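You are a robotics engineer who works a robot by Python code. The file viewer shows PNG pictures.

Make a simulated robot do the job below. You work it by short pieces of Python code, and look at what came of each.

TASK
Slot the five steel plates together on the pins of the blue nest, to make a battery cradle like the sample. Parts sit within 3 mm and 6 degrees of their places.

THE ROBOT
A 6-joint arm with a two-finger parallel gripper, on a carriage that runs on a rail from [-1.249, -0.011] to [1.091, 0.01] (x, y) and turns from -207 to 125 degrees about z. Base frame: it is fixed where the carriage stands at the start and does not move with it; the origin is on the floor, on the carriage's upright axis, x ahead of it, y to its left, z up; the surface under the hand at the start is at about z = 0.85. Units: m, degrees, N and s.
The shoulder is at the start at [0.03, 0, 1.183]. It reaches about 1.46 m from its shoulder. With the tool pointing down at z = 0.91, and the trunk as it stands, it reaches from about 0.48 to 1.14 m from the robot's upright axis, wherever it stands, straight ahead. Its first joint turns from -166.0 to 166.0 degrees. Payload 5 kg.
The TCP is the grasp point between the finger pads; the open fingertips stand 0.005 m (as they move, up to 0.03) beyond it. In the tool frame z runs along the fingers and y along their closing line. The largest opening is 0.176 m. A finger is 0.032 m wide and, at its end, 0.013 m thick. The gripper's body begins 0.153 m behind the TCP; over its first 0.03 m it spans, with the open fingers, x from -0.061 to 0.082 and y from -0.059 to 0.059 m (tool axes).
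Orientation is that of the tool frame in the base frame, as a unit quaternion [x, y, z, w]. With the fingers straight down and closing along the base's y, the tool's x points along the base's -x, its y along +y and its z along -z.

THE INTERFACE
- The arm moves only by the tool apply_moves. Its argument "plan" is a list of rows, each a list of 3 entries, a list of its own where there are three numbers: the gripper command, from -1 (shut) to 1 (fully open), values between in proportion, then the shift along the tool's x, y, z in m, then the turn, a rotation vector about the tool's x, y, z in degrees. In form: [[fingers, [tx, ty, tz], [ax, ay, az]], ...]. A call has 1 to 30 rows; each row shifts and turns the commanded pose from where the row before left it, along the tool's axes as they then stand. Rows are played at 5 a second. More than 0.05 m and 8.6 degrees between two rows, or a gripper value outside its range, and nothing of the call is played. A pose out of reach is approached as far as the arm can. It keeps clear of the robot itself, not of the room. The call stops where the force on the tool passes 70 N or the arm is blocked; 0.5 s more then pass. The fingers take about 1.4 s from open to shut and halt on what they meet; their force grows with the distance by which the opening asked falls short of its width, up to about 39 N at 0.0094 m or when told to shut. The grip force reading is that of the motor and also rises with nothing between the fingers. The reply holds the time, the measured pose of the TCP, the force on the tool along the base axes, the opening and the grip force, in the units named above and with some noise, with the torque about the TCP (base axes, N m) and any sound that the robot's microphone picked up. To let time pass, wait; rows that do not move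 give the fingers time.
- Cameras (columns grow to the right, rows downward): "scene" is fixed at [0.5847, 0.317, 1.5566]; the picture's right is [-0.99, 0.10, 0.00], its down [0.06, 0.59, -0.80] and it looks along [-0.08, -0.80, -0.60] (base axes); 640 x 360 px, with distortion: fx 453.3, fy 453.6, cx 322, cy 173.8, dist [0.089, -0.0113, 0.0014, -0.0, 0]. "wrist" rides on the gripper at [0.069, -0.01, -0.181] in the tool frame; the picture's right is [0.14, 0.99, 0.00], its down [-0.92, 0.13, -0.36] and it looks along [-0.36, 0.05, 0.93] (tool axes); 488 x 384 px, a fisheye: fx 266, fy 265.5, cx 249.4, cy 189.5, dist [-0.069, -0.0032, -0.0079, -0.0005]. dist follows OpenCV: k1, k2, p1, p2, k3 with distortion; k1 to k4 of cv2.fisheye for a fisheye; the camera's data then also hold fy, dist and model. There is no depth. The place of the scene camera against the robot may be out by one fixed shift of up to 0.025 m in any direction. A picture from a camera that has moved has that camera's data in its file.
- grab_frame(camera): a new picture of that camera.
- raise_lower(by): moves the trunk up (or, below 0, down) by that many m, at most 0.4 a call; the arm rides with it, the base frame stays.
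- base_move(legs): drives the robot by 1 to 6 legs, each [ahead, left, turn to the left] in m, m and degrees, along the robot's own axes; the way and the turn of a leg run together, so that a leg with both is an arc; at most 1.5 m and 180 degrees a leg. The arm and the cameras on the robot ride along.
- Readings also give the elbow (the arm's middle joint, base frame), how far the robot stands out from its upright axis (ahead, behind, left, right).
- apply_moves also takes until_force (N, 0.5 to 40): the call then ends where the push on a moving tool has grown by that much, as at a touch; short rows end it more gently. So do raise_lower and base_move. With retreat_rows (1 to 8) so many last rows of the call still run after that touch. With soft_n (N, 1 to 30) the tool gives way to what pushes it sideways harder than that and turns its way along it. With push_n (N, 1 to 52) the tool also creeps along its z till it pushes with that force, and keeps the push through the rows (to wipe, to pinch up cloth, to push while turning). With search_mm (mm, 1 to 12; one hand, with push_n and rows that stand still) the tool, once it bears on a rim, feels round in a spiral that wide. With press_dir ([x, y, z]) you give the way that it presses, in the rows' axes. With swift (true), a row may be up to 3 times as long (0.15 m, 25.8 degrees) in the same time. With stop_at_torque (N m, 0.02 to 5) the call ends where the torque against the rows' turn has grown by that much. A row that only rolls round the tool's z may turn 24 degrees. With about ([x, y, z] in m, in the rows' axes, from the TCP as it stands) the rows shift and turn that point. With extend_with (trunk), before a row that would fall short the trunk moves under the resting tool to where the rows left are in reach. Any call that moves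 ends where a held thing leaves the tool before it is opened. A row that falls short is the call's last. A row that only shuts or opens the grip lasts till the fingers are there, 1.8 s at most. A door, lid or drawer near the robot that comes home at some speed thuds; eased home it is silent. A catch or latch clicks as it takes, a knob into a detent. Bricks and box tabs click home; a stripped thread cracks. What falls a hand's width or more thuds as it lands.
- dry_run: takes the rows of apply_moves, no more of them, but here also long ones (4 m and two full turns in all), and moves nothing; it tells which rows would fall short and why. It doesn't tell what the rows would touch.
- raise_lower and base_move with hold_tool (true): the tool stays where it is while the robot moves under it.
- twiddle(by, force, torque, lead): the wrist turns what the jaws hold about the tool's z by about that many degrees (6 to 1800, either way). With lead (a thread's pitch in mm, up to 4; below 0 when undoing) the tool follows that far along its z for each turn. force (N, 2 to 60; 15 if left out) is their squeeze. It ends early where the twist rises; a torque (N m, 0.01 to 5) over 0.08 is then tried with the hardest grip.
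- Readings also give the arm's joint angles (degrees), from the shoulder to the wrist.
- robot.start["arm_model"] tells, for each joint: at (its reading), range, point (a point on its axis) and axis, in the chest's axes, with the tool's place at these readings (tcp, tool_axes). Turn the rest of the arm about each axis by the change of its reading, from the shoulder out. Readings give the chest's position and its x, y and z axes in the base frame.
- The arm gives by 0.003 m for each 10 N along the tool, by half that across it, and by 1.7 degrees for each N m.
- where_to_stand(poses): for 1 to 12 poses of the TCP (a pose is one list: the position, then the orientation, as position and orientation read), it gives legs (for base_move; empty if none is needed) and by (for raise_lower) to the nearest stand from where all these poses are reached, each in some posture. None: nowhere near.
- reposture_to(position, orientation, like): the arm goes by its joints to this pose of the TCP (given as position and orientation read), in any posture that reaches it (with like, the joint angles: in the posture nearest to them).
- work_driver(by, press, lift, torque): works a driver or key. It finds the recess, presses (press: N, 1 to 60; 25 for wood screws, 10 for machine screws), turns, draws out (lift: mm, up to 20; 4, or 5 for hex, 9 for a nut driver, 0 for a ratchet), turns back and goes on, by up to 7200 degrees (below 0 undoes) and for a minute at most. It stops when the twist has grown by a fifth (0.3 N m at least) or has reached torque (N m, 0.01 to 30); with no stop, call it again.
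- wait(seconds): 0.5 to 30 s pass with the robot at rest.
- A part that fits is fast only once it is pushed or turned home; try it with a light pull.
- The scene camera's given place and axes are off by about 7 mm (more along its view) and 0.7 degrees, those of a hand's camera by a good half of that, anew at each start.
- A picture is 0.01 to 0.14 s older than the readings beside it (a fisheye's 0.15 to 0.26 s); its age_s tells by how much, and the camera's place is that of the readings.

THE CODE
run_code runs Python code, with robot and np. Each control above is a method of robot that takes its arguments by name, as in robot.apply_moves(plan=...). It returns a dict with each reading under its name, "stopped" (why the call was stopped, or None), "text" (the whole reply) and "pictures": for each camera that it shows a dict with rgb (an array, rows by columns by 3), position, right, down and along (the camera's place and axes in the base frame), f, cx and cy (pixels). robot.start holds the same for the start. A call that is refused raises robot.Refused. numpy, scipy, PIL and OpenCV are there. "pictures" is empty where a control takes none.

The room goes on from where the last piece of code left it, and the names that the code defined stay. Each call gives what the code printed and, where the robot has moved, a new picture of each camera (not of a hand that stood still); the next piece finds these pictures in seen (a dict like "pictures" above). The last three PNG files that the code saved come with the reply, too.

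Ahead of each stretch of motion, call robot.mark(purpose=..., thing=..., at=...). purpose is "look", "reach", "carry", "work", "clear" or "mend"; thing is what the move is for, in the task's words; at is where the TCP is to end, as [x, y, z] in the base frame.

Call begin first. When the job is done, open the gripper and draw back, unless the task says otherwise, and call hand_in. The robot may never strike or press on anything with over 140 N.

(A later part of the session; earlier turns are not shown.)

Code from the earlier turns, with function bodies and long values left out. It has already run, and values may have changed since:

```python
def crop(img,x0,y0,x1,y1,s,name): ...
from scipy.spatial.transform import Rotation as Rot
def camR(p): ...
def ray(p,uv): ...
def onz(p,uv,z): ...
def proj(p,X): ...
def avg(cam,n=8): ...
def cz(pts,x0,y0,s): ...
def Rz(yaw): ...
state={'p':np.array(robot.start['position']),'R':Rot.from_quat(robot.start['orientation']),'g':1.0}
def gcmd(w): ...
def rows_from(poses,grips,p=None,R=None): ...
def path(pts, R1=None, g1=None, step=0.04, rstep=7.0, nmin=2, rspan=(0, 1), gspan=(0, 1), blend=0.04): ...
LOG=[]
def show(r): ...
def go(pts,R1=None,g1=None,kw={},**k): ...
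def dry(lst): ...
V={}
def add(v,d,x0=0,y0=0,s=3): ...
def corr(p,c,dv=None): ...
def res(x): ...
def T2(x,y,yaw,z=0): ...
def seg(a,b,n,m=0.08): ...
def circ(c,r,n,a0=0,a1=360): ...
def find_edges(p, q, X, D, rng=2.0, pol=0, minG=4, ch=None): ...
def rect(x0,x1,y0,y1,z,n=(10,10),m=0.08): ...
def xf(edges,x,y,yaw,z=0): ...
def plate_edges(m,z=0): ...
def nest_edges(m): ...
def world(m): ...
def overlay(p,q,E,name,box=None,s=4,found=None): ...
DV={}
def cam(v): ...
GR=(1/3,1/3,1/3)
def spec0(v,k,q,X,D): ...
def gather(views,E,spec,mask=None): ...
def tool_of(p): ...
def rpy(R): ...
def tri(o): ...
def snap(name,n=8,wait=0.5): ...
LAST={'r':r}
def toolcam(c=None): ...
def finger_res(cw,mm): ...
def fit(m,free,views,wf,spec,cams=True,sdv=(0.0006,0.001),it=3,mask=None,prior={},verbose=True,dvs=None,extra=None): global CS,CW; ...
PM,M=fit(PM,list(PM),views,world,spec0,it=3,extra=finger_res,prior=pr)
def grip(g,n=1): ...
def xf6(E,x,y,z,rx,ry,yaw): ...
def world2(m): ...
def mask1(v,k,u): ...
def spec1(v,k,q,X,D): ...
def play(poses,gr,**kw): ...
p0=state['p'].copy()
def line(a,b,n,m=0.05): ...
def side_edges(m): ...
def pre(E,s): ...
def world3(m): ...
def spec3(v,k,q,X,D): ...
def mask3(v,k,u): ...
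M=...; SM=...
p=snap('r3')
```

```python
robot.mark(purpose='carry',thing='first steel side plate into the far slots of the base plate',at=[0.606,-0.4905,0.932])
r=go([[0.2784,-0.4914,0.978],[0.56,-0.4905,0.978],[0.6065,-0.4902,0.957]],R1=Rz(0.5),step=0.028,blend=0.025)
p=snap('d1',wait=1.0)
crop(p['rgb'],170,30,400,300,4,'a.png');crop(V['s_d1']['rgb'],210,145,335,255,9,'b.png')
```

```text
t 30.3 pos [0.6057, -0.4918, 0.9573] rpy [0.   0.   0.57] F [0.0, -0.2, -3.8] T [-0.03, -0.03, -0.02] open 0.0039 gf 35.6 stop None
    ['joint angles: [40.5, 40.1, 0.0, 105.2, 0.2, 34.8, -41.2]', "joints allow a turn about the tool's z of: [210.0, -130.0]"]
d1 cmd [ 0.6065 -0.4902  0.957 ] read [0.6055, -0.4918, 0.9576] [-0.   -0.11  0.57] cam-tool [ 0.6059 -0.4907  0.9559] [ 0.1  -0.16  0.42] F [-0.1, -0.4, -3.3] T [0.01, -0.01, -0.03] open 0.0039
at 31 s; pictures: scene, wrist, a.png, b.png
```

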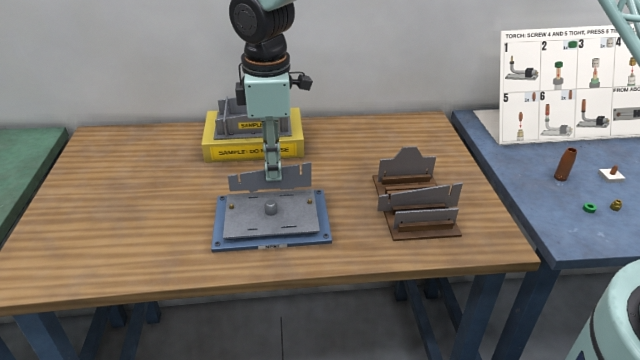

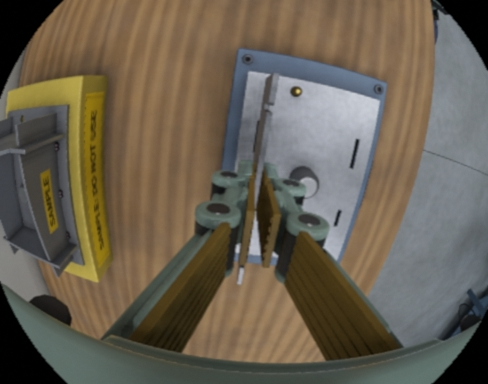

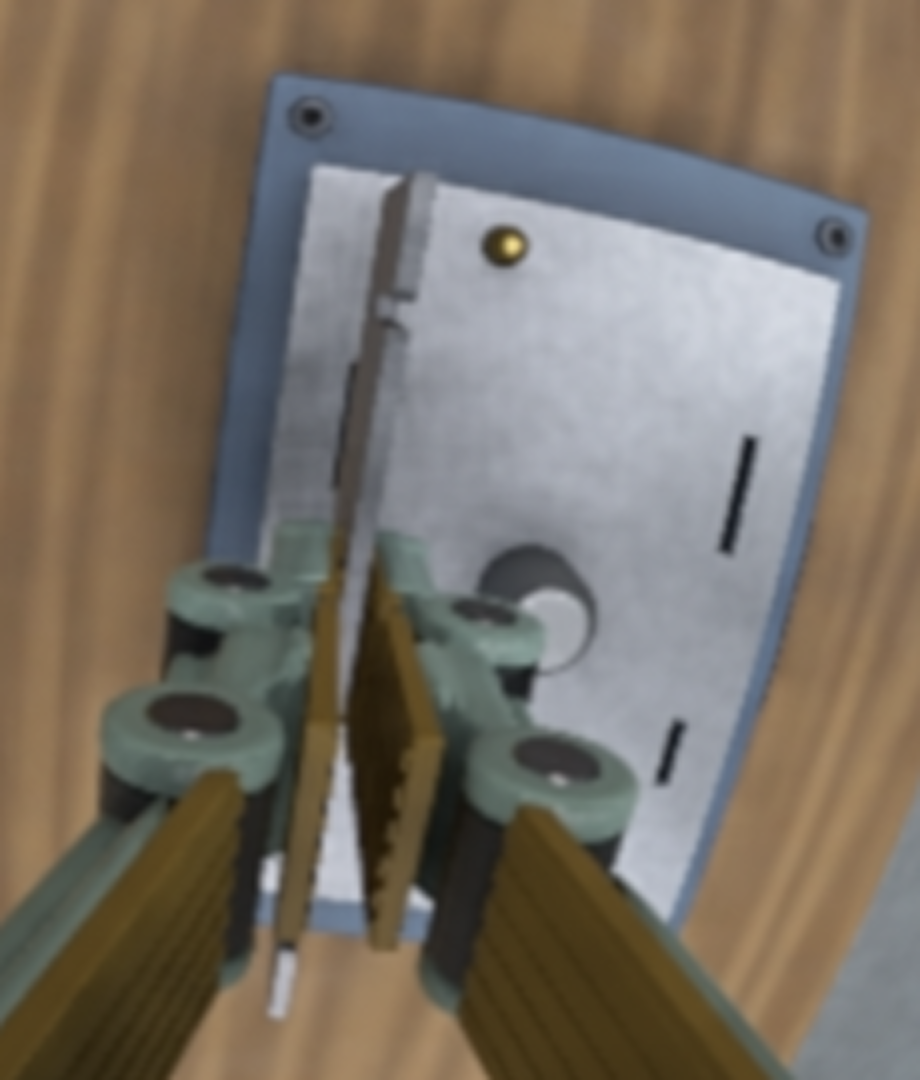

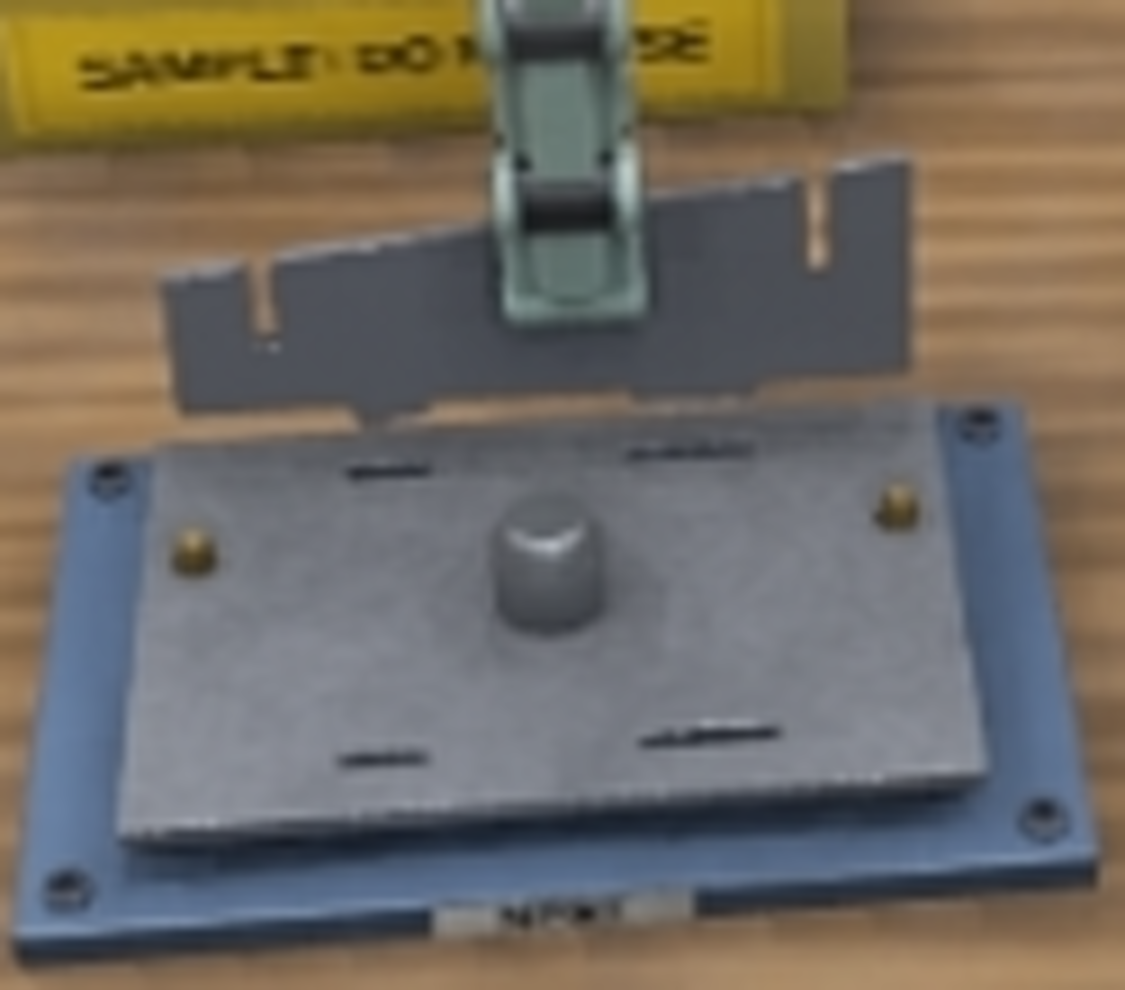

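```python
def side_edges(m):
    L,t=m['SL']/2,m['t']/2;z=lambda x:m['h0']+m['hk']*x;E={}
    n1,n2,w=m['n1'],m['n2'],m['nw']/2
    for j,(a,b,n) in enumerate(((-L,n1-w,4),(n1+w,n2-w,26),(n2+w,L,4))):
        E['ta%d'%j]=line((a,-t,z(a)),(b,-t,z(b)),n,0.2 if n<5 else 0.03)
        E['tb%d'%j]=line((b,t,z(b)),(a,t,z(a)),n,0.2 if n<5 else 0.03)
        E['te%d0'%j]=(np.array([[a,0,z(a)]]),np.array([[0,-1.,0]]));E['te%d1'%j]=(np.array([[b,0,z(b)]]),np.array([[0,1.,0]]))
    for s,y in(('a',-t),('b',t)):
        # bottom edges, directed so that the normal points away from the plate as seen from that side
        for j,(a,b,zz,n) in enumerate(((-L,-0.052,0,8),(-0.049,-0.023,-m['tab'],6),(-0.02,0.03,0,8),(0.033,0.047,-m['tab'],3),(0.05,L,0,8))):
            E['b%s%d'%(s,j)]=line((a,y,zz),(b,y,zz),n,0.12) if s=='a' else line((b,y,zz),(a,y,zz),n,0.12)
    E['eb0']=line((-L,t,0),(-L,t,z(-L)),10,0.1);E['eb1']=line((L,t,z(L)),(L,t,0),7,0.12)
    return E
SM.update(n1=-0.068,n2=0.068,nw=0.008,tab=0.004,t=0.004)
def world4(m):
    E=xf6(plate_edges(m),m['px'],m['py'],m['pz'],0,0,m['pyaw'])
    N=nest_edges(m);E.update(dict(zip(N,xf(N.values(),m['nx'],m['ny'],m['nyaw']))))
    E.update(pre(xf6(side_edges(m),m['ax'],m['ay'],m['az'],m['arx'],m['ary'],m['ayaw']),'A'));return E
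m=dict(PM);m.update(SM);m.update(px=0.6138,py=-0.4385,pz=0.8745,pyaw=0.45,ax=0.6138,ay=-0.4912,az=0.9,arx=0,ary=0,ayaw=0.45,h0=0.0535)
overlay(V['d1'],cam('d1'),world4(m),'a.png',(215,40,395,290),5)
overlay(V['s_d1'],cam('s_d1'),world4(m),'b.png',(210,145,335,255),9)
```

```text
at 31 s; pictures: a.png, b.png
```

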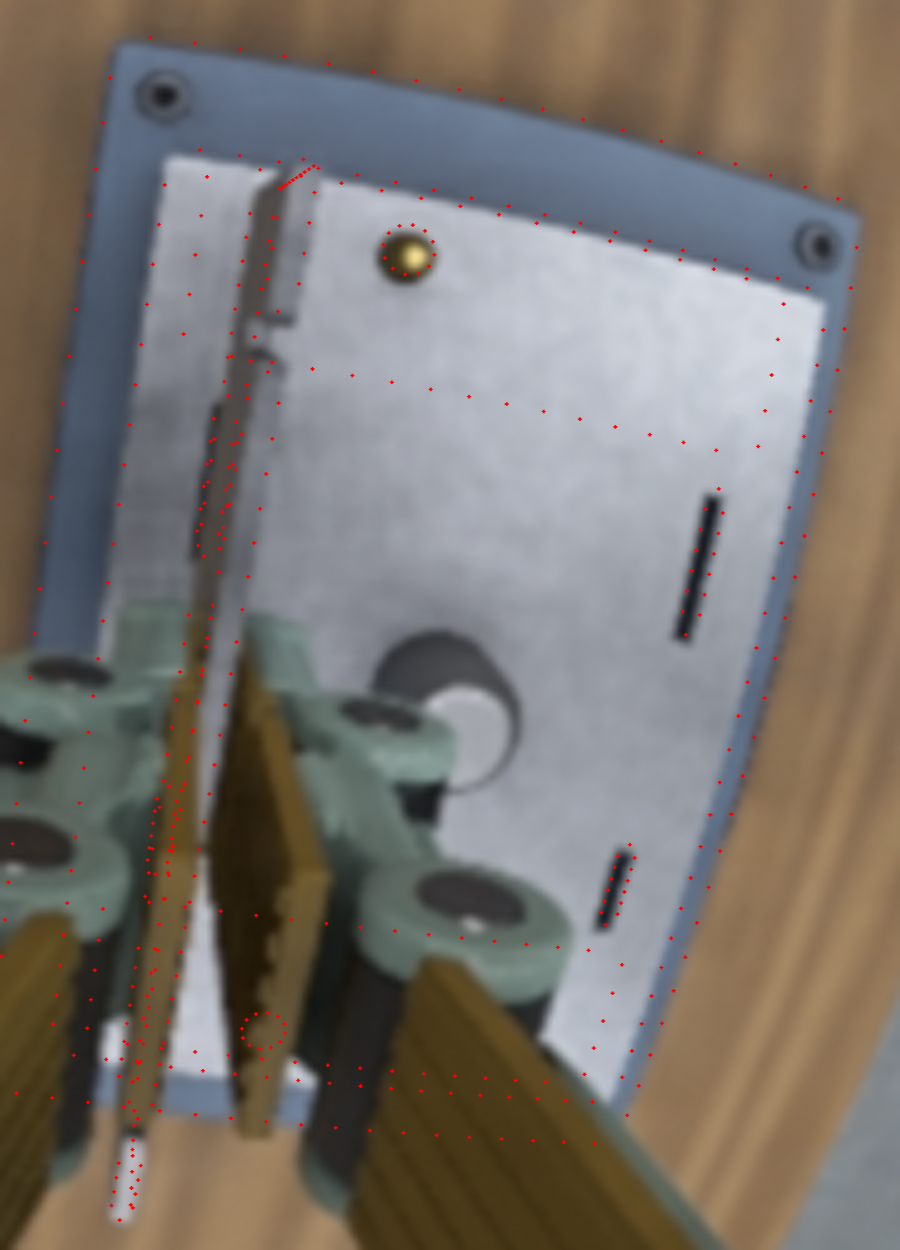

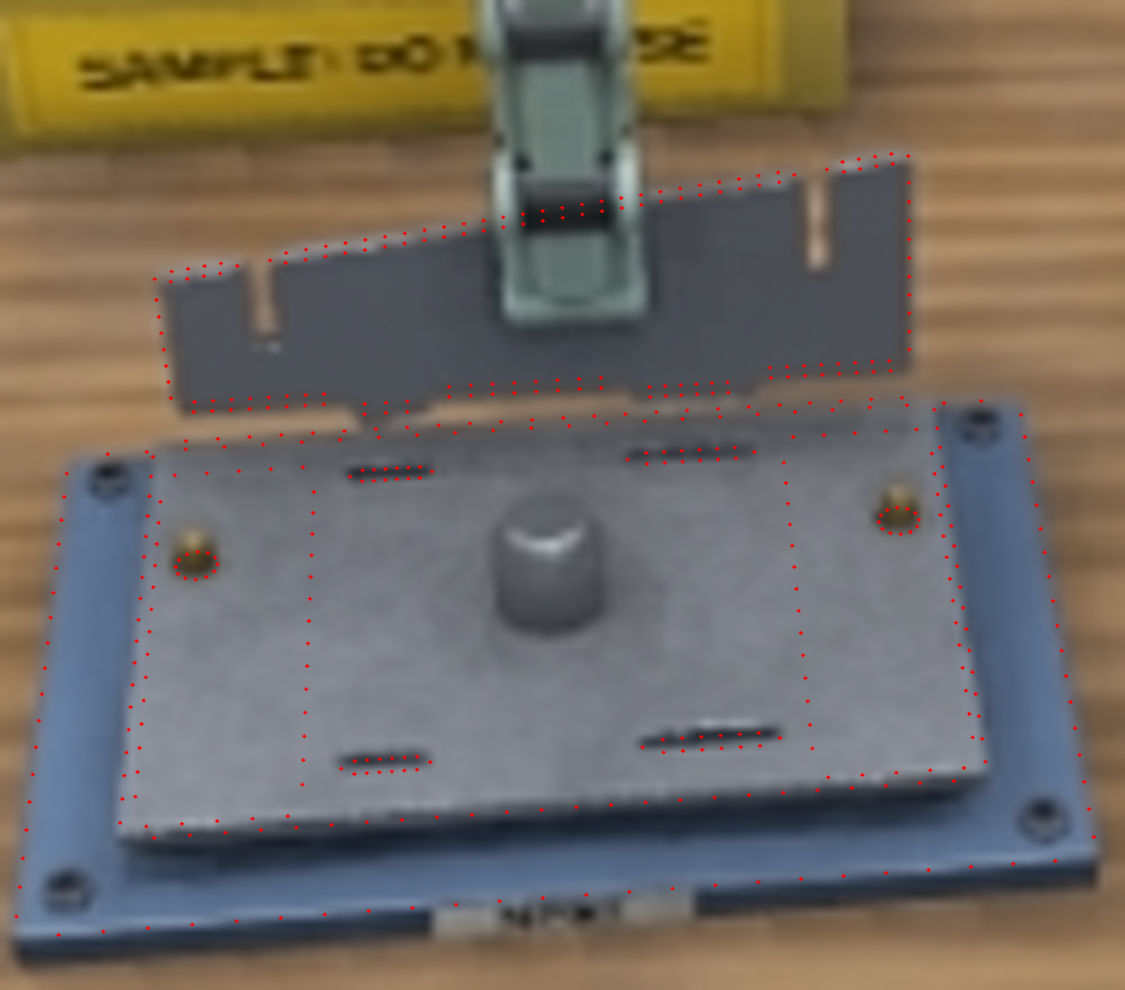

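```python
def spec4(v,k,q,X,D):
    sc=v.startswith('s_')
    if k.startswith('po'): return dict(pol=-1,ch=(0.5,0.5,0) if not(sc and k=='po0') else (-0.5,0,1),minG=5,rng=2)
    if k[0]=='s': return None if sc else dict(pol=1,ch=GR,minG=8,rng=1.5)
    if k.startswith('no'): return dict(pol=-1,ch=(-0.7,0,0.7) if not (sc and k=='no2') else (0,0,1),minG=4,rng=2)
    k=k[1:]
    if k[0]=='t':
        if sc: return dict(pol=-1,ch=(-0.6,0,1),minG=4,rng=1.5)
        return dict(pol=-1,ch=(0,0,1),minG=6,rng=2)
    if k[:2]=='ba': return dict(pol=1,ch=GR,minG=4,rng=2)
    if k[:2] in('bb','eb'): return dict(pol=1,ch=(1,0,0),minG=8,rng=2)
def mask4(v,k,u):
    x,y=u.T
    if v.startswith('s_'): return ~((x>262)&(x<285)&(y<184))&~(k.startswith('no')&(y<205)&(x>222)&(x<318))
    if k[0]=='A': return (y<157)|(y>268)
    if v=='c3': return (y<170)|((y>265)&(x>228)&(x<293))
    if k=='po3': return (x<263)|(x>282)
    if k in('po2','no2'): return y<235
    if k.startswith('sp'): return y>0
    return y<158
bv={'d1':['po0','po2','po3','sp','no0','no3'],'c3':['po','sp0','sm0','no0','no1','no3'],'s_d1':['po1','po2','po3','no1','no2','no3']}
m,M=fit(m,['px','py','pz','pyaw'],bv,world4,spec4,cams=False,mask=mask4,sdv=(0.001,0.002),it=3)
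def alias(new,img,pose):
    V[new]={k:v for k,v in V[pose].items() if k!='co'};V[new]['img']=V[img]['img'];V[new]['rgb']=V[img]['rgb'];DV[new]=DV[pose]
alias('d1x','r3','d1')
hv={'d1':['Aba0','Ata','Atb2','Ate21'],'d1x':['Ata','Atb','Ate00','Ate21'],'s_d1':['Abb0','Abb2','Abb4','Aeb','Ata1']}
m,M=fit(m,['ax','ay','az','arx','ary','ayaw','h0','hk','t'],hv,world4,spec4,cams=False,mask=mask4,sdv=None,it=3,prior={'arx':(0,0.3)})
def rel(m,a='a'):
    Rb=Rot.from_euler('z',m['pyaw'],degrees=True);Ra=Rot.from_euler('xyz',[m[a+'rx'],m[a+'ry'],m[a+'yaw']],degrees=True)
    o=np.array([m[a+'x'],m[a+'y'],m[a+'z']])-[m['px'],m['py'],m['pz']]
    return lambda P: Rb.inv().apply(Ra.apply(P)+o)
print('tabs in base frame (mm)',rel(m)([[-0.036,0,-0.004],[0.04,0,-0.004],[0,0,0]])*1000)
t,R=tool_of(V['d1']);print('plate in tool',R.inv().apply(np.array([m['ax'],m['ay'],m['az']])-t-DV['d1'][:3]))
overlay(V['d1'],cam('d1'),{k:v for k,v in world4(m).items() if k[:3] in('Aba','Ata','Atb','sm0')},'a.png',(240,65,300,170),11,found=np.concatenate([a[3] for a in M if a[0]=='d1']))
overlay(V['s_d1'],cam('s_d1'),world4(m),'b.png',(210,145,335,255),9,found=np.concatenate([a[3] for a in M if a[0]=='s_d1']))
```

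```text
px=0.6144(0.0001) py=-0.4386(0.0001) pz=0.8749(0.0001) pyaw=0.3894(0.0544)
d1 n 104 rms px 0.20 [-0.0014 -0.0001  0.0003  0.0019 -0.0008  0.0005] {'sp0_1': 0.37, 'sp1_2': 0.32}
c3 n 116 rms px 0.16 [-0.0011  0.0006  0.0005  0.0004  0.0004 -0.0002] {'sm0_1': -0.46, 'sp0_1': 0.31}
s_d1 n 119 rms px 0.35 None {'po2': 0.33}
ax=0.6129(0.0002) ay=-0.4907(0.0001) az=0.8986(0.0002) arx=-0.1529(0.0772) ary=0.1524(0.1368) ayaw=0.3970(0.0309) h0=0.0563(0.0003) hk=-0.1339(0.0044) t=0.0039(0.0001)
d1 n 27 rms px 0.21 [-0.0014 -0.0001  0.0003  0.0019 -0.0008  0.0005] {'Ate21': 0.76}
d1x n 30 rms px 0.19 [-0.0014 -0.0001  0.0003  0.0019 -0.0008  0.0005] {'Ate21': 0.74}
s_d1 n 57 rms px 0.15 None {}
tabs in base frame (mm) [[-37.8425 -52.066   19.8408]
 [ 38.1572 -52.0559  19.6386]
 [ -1.832  -52.0505  23.745 ]]
plate in tool [-0.0083 -0.0001  0.0576]
at 31 s; pictures: a.png, b.png
```

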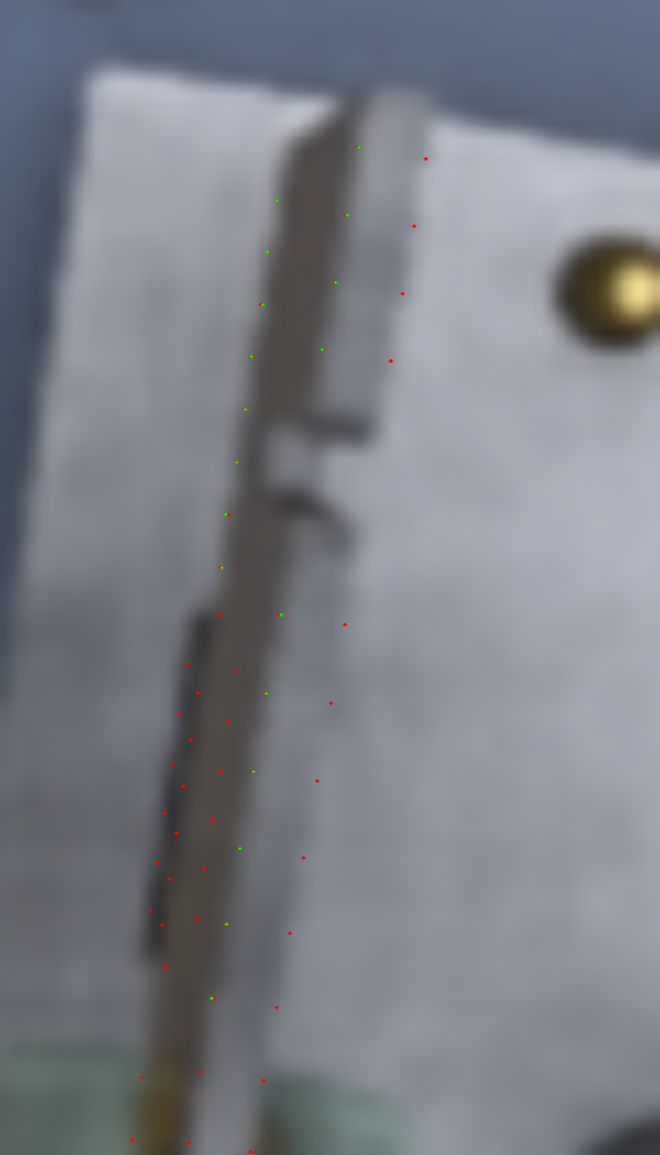

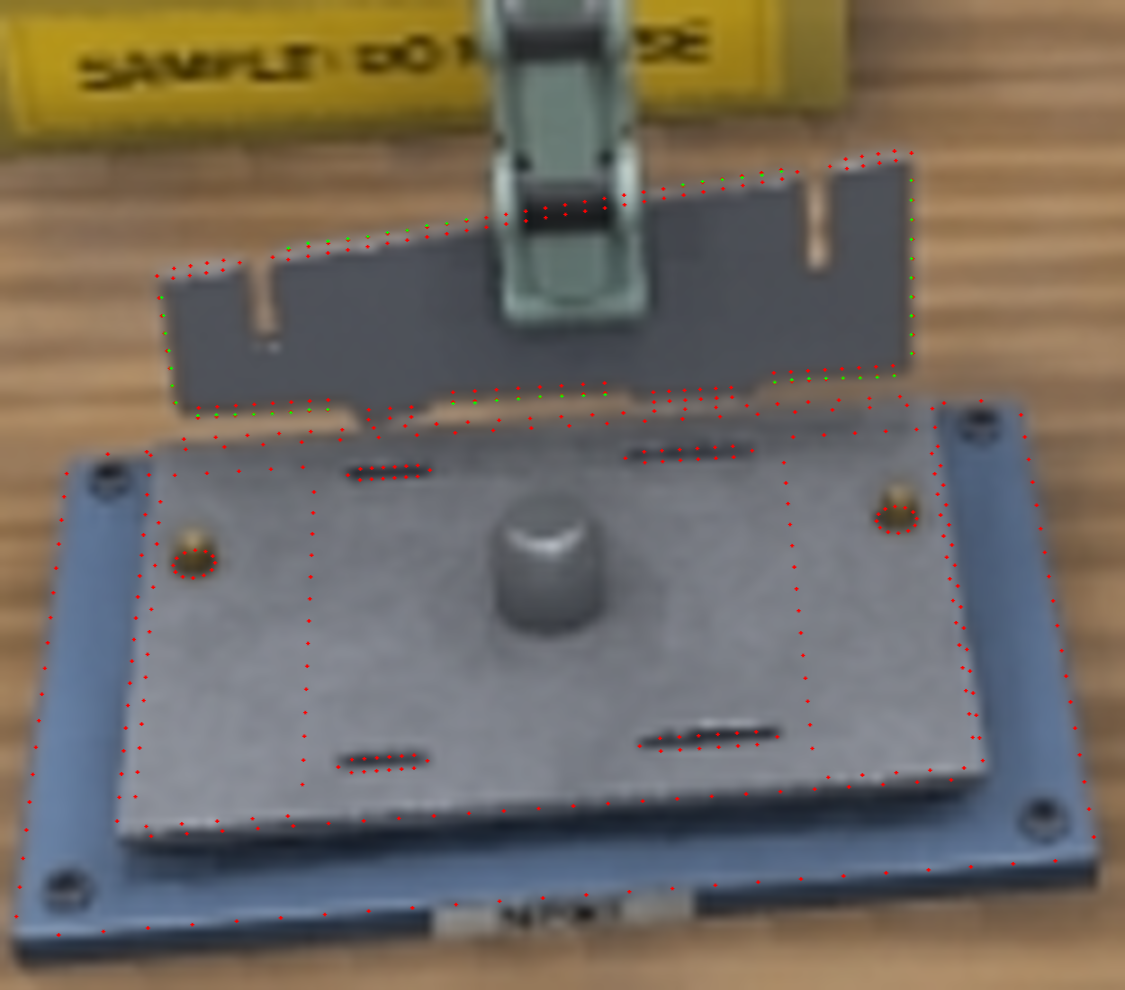

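```python
p0=state['p'].copy()
r=go([p0+[0.0015,0,-0.014]],step=0.006)
p=snap('d2')
def hand_move(m,v0,v1,a='a'):
    # carry the held plate's pose along with the camera
    q0,q1=cam(v0),cam(v1);D=camR(q1).T@camR(q0);m=dict(m)
    X=D@(np.array([m[a+'x'],m[a+'y'],m[a+'z']])-q0['position'])+q1['position']
    U,_,Vt=np.linalg.svd(D);e=(Rot.from_matrix(U@Vt)*Rot.from_euler('xyz',[m[a+'rx'],m[a+'ry'],m[a+'yaw']],degrees=True)).as_euler('xyz',degrees=True)
    m.update(zip([a+k for k in('x','y','z','rx','ry','yaw')],np.r_[X,e]));return m
DV['d2']=DV['d1'].copy()
_,M=fit(m,[],{'d2':bv['d1']},world4,spec4,cams=False,mask=mask4,sdv=(0.001,0.002),it=3)
md1=dict(m);m=hand_move(md1,'d1','d2')
print('tabs in base frame (mm)',rel(m)([[-0.036,0,-0.004],[0.04,0,-0.004],[0,0,0]])*1000,m['arx'],m['ary'],m['ayaw'])
overlay(V['d2'],cam('d2'),{k:v for k,v in world4(m).items() if k[:3] in('Aba','Ata','Atb','sm0')},'a.png',(240,65,300,170),11)
overlay(V['s_d2'],cam('s_d2'),{k:v for k,v in world4(m).items() if k[:3] in('Aeb',)},'b.png',(220,160,325,215),14)
```

```text
t 32.4 pos [0.6084, -0.4903, 0.9434] rpy [0.   0.   0.57] F [0.4, -0.2, -3.7] T [0.03, 0.0, -0.01] open 0.0039 gf 35.1 stop None
    ['joint angles: [40.4, 41.1, 0.0, 105.3, 0.2, 33.6, -41.1]', "joints allow a turn about the tool's z of: [210.0, -130.0]"]
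d2 cmd [ 0.608  -0.4902  0.943 ] read [0.6084, -0.4902, 0.9439] [-0.   -0.11  0.57] cam-tool [ 0.6071 -0.4897  0.9422] [ 0.06 -0.18  0.52] F [-0.6, 0.2, -2.5] T [0.01, 0.02, 0.04] open 0.0039

d2 n 102 rms px 0.20 [-0.0008 -0.0005 -0.0001  0.002  -0.0008 -0.0008] {'po0': 0.3, 'sp0_2': 0.3, 'sp1_1': 0.4, 'sp1_3': 0.32}
tabs in base frame (mm) [[-35.968  -51.5753   5.7597]
 [ 40.0318 -51.5274   5.5914]
 [  0.0407 -51.5399   9.68  ]] -0.18252528712532157 0.12685183593137914 0.4254342009454424
at 33 s; pictures: scene, wrist, a.png, b.png
```

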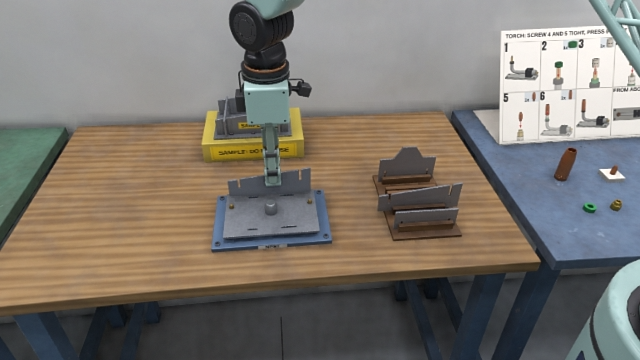

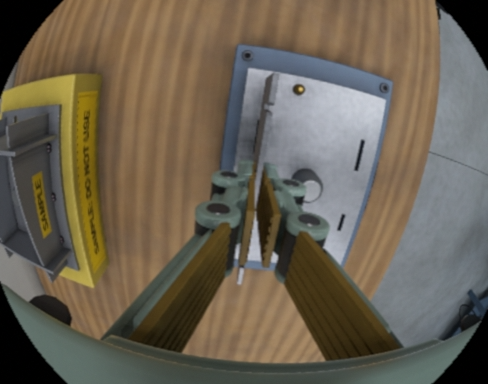

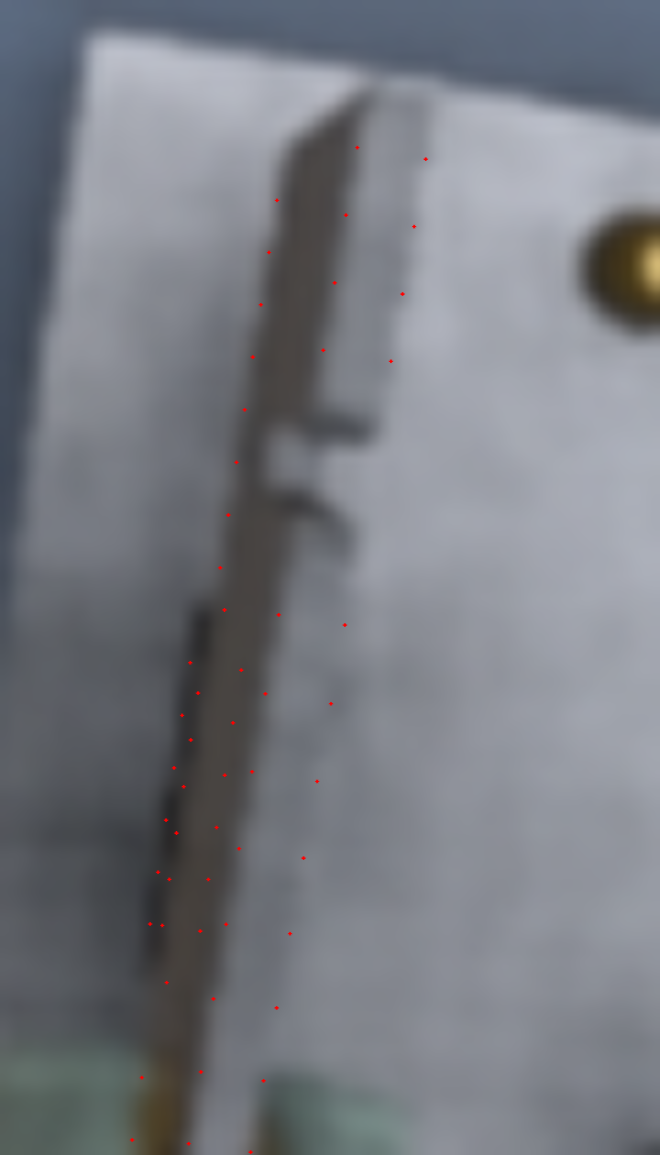

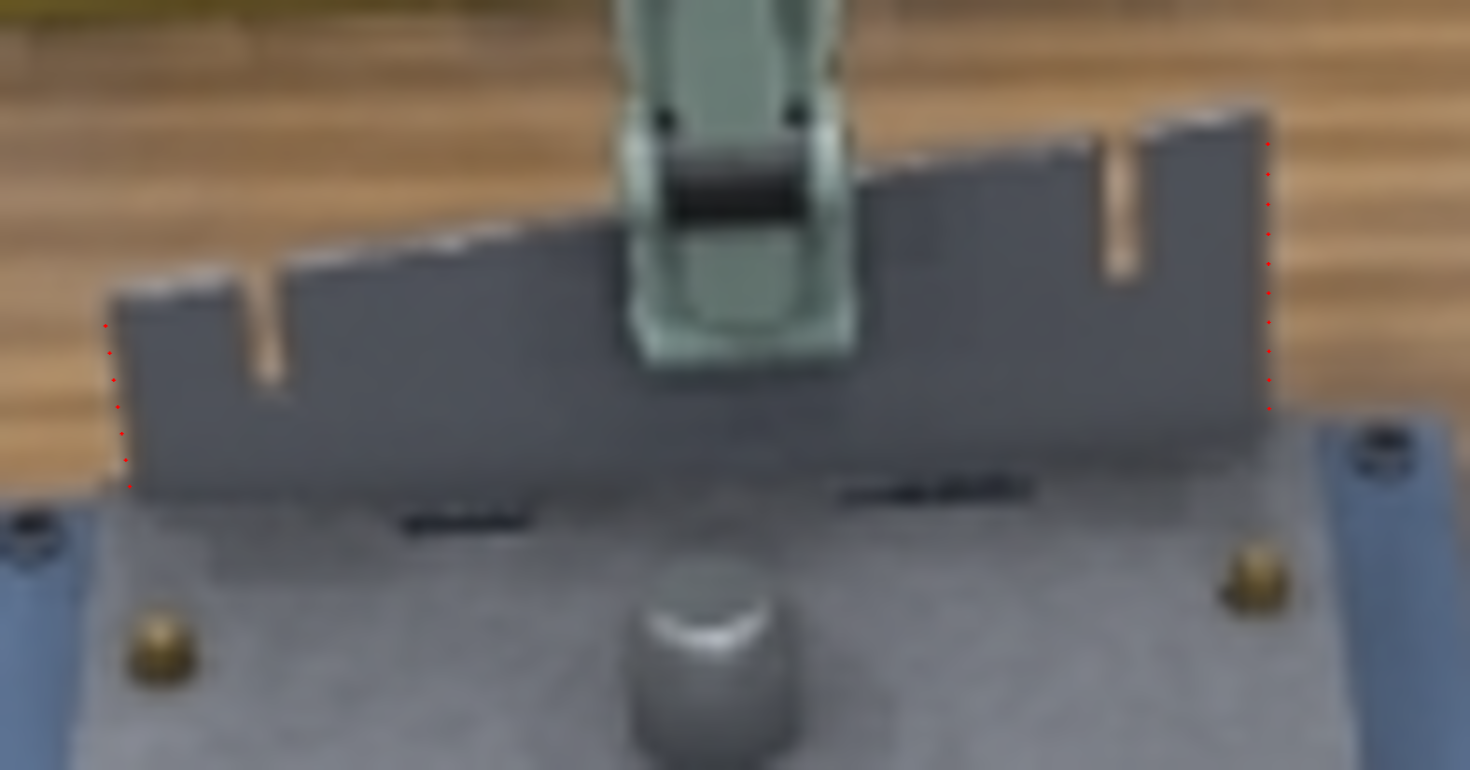

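```python
p0=state['p'].copy()
r=go([p0+[-0.0002,-0.0005,-0.002],p0+[-0.0002,-0.0005,-0.014]],step=0.002,blend=0.001,kw=dict(until_force=8))
p=snap('d3')
DV['d3']=DV['d2'].copy()
_,M=fit(m,[],{'d3':bv['d1']},world4,spec4,cams=False,mask=mask4,sdv=(0.001,0.002),it=3)
m=hand_move(md1,'d1','d3')
print('tabs in base frame (mm)',rel(m)([[-0.036,0,-0.004],[0.04,0,-0.004],[0,0,0]])*1000,m['arx'],m['ary'],m['ayaw'])
overlay(V['d3'],cam('d3'),{k:v for k,v in world4(m).items() if k[:3] in('Aba','Ata','Atb','sm0')},'a.png',(240,65,300,170),11)
overlay(V['s_d3'],cam('s_d3'),{k:v for k,v in world4(m).items() if k[:3] in('Aeb',)},'b.png',(220,160,325,215),14)
```

```text
t 35.0 pos [0.6091, -0.4906, 0.9333] rpy [-0.   -0.11  0.57] F [-0.3, -0.2, -1.3] T [0.06, -0.1, 0.04] open 0.0039 gf 34.8 stop stopped in row 8: the force on the tool changed by as much as was asked; the commanded pose now lies on the row's line, as far along as the tool got
    ['joint angles: [40.5, 41.6, 0.0, 105.5, 0.2, 32.7, -41.2]', "joints allow a turn about the tool's z of: [210.0, -130.0]", "stopped in row 8: the force on the tool changed by as much as was asked; the commanded pose now lies on the row's line, as far along as the tool got"]
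d3 cmd [ 0.6078 -0.4907  0.9333] read [0.6091, -0.4906, 0.9333] [-0.   -0.11  0.57] cam-tool [ 0.6079 -0.4906  0.9328] [ 0.07 -0.18  0.4 ] F [-0.3, -0.6, -2.7] T [-0.02, -0.03, -0.01] open 0.0039

d3 n 100 rms px 0.21 [-0.0016  0.      0.0007  0.0022 -0.0008  0.0009] {'sp1_1': 0.52, 'sp1_2': 0.4}
tabs in base frame (mm) [[-36.0041 -51.8406  -2.8195]
 [ 39.9957 -51.8325  -2.9942]
 [  0.005  -51.8254   1.0977]] -0.16291399432810952 0.13172245739836194 0.39543057241360735
at 36 s; pictures: scene, wrist, a.png, b.png
```

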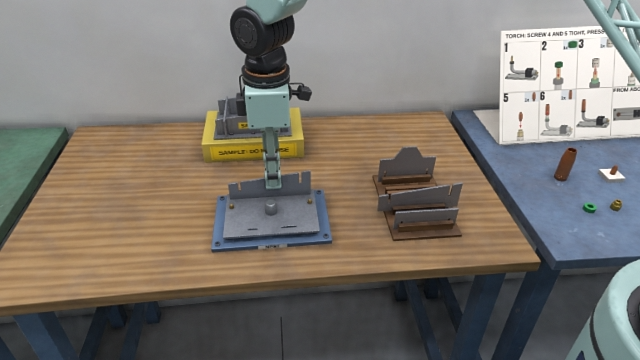

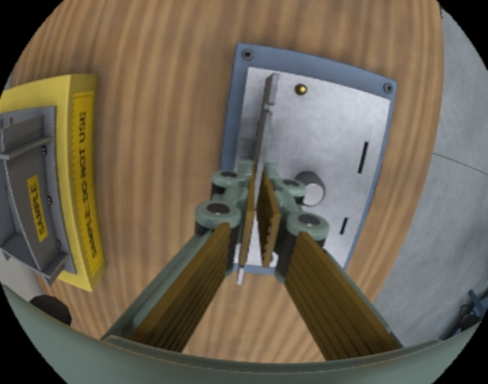

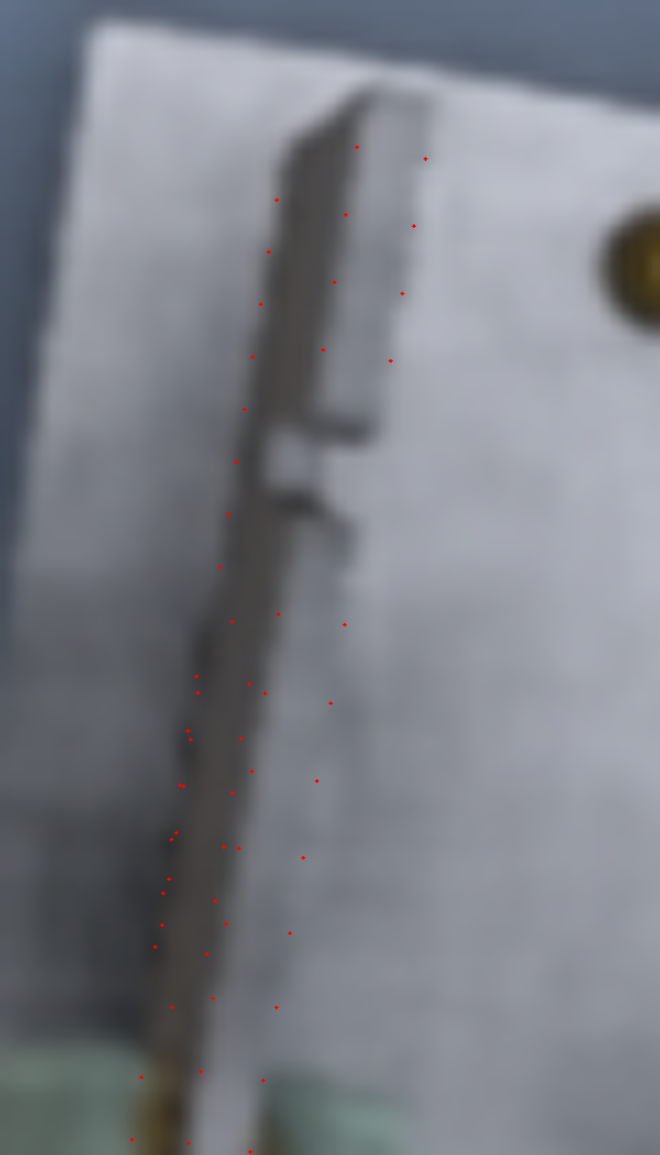

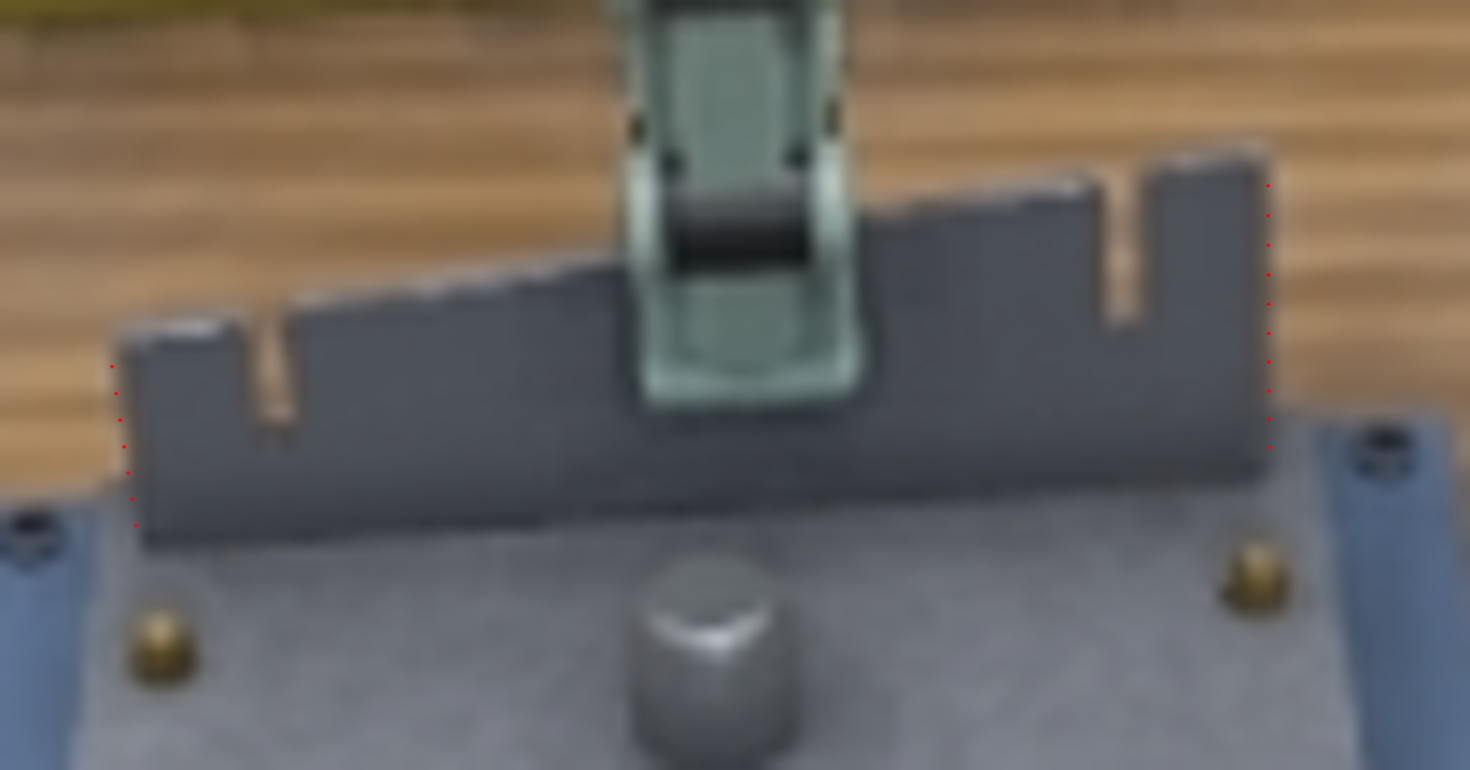

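```python
robot.mark(purpose='work',thing='first steel side plate, pressed home',at=[0.608,-0.4907,0.932])
p0=state['p'].copy()
r=go([p0+[0,0,-0.005]],step=0.002)
p=snap('d4')
DV['d4']=DV['d3'].copy()
_,M=fit(m,[],{'d4':bv['d1']},world4,spec4,cams=False,mask=mask4,sdv=(0.001,0.002),it=3)
m=hand_move(md1,'d1','d4')
print('tabs in base frame (mm)',rel(m)([[-0.036,0,-0.004],[0.04,0,-0.004],[0,0,0]])*1000,m['arx'],m['ary'],m['ayaw'])
overlay(V['s_d4'],cam('s_d4'),{k:v for k,v in world4(m).items() if k[:3] in('Aeb','Abb')},'b.png',(220,160,325,215),14)
```

```text
t 36.4 pos [0.6091, -0.4908, 0.9332] rpy [-0.   -0.11  0.57] F [-1.3, 0.6, 9.8] T [0.07, -0.21, 0.05] open 0.0039 gf 34.7 stop None
    ['joint angles: [40.5, 41.7, 0.0, 105.4, 0.3, 32.8, -41.2]', "joints allow a turn about the tool's z of: [210.0, -130.0]"]
d4 cmd [ 0.6078 -0.4907  0.9283] read [0.6091, -0.4908, 0.9332] [-0.   -0.11  0.57] cam-tool [ 0.6078 -0.4908  0.9327] [ 0.06 -0.15  0.39] F [-1.8, 0.5, 10.0] T [0.0, 0.26, -0.1] open 0.0039

d4 n 100 rms px 0.20 [-0.0016  0.0002  0.0007  0.002  -0.0008  0.0008] {'sp1_1': 0.49, 'sp1_2': 0.34}
tabs in base frame (mm) [[-36.0998 -51.9766  -2.998 ]
 [ 39.8999 -51.9857  -3.2137]
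 [ -0.0886 -51.9676   0.8998]] -0.18942345175430103 0.1625692316463195 0.3824871331257604
at 37 s; pictures: scene, wrist, b.png
```

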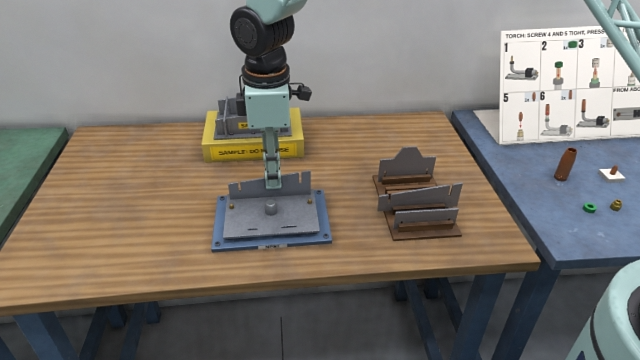

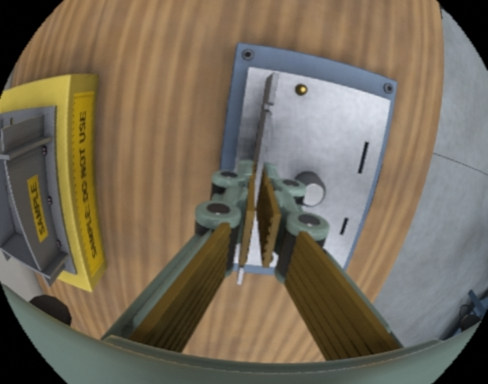

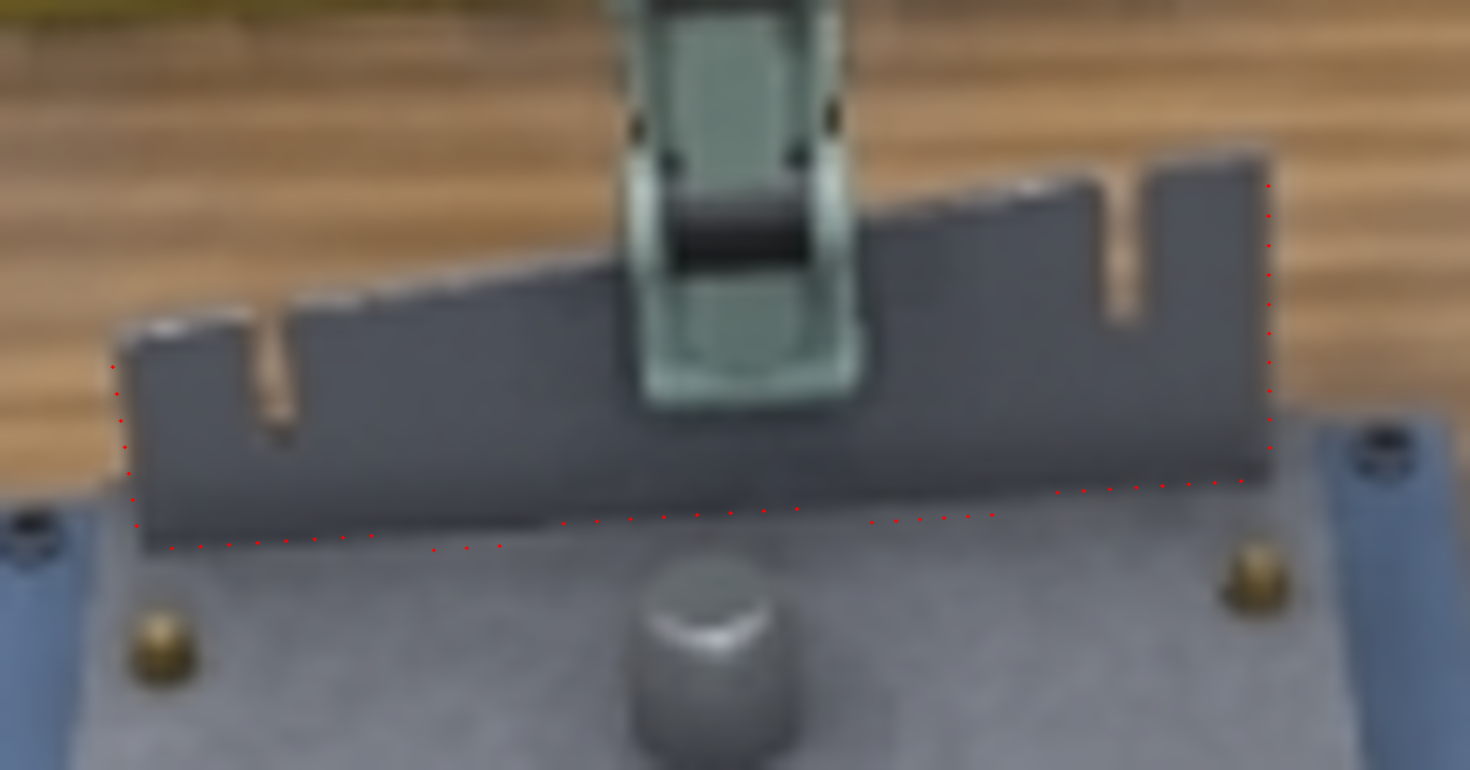

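```python
robot.mark(purpose='clear',thing='first steel side plate',at=[0.608,-0.4907,0.99])
p0=state['p'].copy();Rr=state['R']
r=play([(p0+[0,0,0.004],Rr),(p0+[0,0,0.004],Rr),(p0+[0,0,0.004],Rr)],[-1,gcmd(0.012),gcmd(0.022)])
robot.mark(purpose='reach',thing='second steel side plate',at=[0.278,-0.4368,0.921])
r=go([[0.6078,-0.4907,1.0],[0.36,-0.445,1.0],[0.278,-0.4366,0.975]],R1=Rz(0.6),step=0.035,blend=0.025)
p=snap('r4',wait=1.0)
SM.update(h0=md1['h0'],hk=-0.135,t=0.004,sz=0.8617)
def mask5(v,k,u): return np.ones(len(u),bool)
SM,M=fit(SM,['bx','by','byaw','sz'],{'r4':['Bta','Btb','Bte00','Bte21'],'s_0':['Bta1']},world3,spec3,cams=False,mask=mask5,sdv=None,it=4)
overlay(V['r4'],cam('r4'),{k:v for k,v in world3(SM).items() if k[:2]=='Bt'},'a.png',(170,55,350,275),5,found=np.concatenate([a[3] for a in M if a[0]=='r4']))
crop(V['s_r4']['rgb'],210,145,335,255,9,'b.png')
```

```text
t 38.2 pos [0.6068, -0.4921, 0.9336] rpy [-0.   -0.11  0.57] F [0.0, -0.4, -0.6] T [0.02, 0.01, 0.06] open 0.0219 gf 0.0 stop None
    ['mean force: [0.45, 0.21, -0.17]', 'joint angles: [40.5, 41.7, 0.0, 105.6, 0.3, 32.6, -41.3]', "joints allow a turn about the tool's z of: [210.0, -130.0]"]
t 41.3 pos [0.2786, -0.438, 0.9766] rpy [ 0.11 -0.46  0.46] F [0.6, -0.7, 0.5] T [-0.04, 0.05, -0.03] open 0.0219 gf 0.0 stop None
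    ['joint angles: [60.7, 26.0, 0.0, 137.5, 1.2, 16.3, -62.4]', "joints allow a turn about the tool's z of: [230.0, -110.0]"]
r4 cmd [ 0.278  -0.4366  0.975 ] read [0.2781, -0.4383, 0.9768] [0.   0.   0.57] cam-tool [ 0.2769 -0.4378  0.9748] [-0.09 -0.13  0.48] F [-0.3, 0.4, -0.8] T [-0.01, -0.02, 0.02] open 0.0219
bx=0.2847(0.0002) by=-0.4379(0.0000) byaw=0.3915(0.0343) sz=0.8606(0.0001)
r4 n 70 rms px 0.18 None {'Bte21': 0.32}
s_0 n 26 rms px 0.11 None {}
at 42 s; pictures: scene, wrist, a.png, b.png
```

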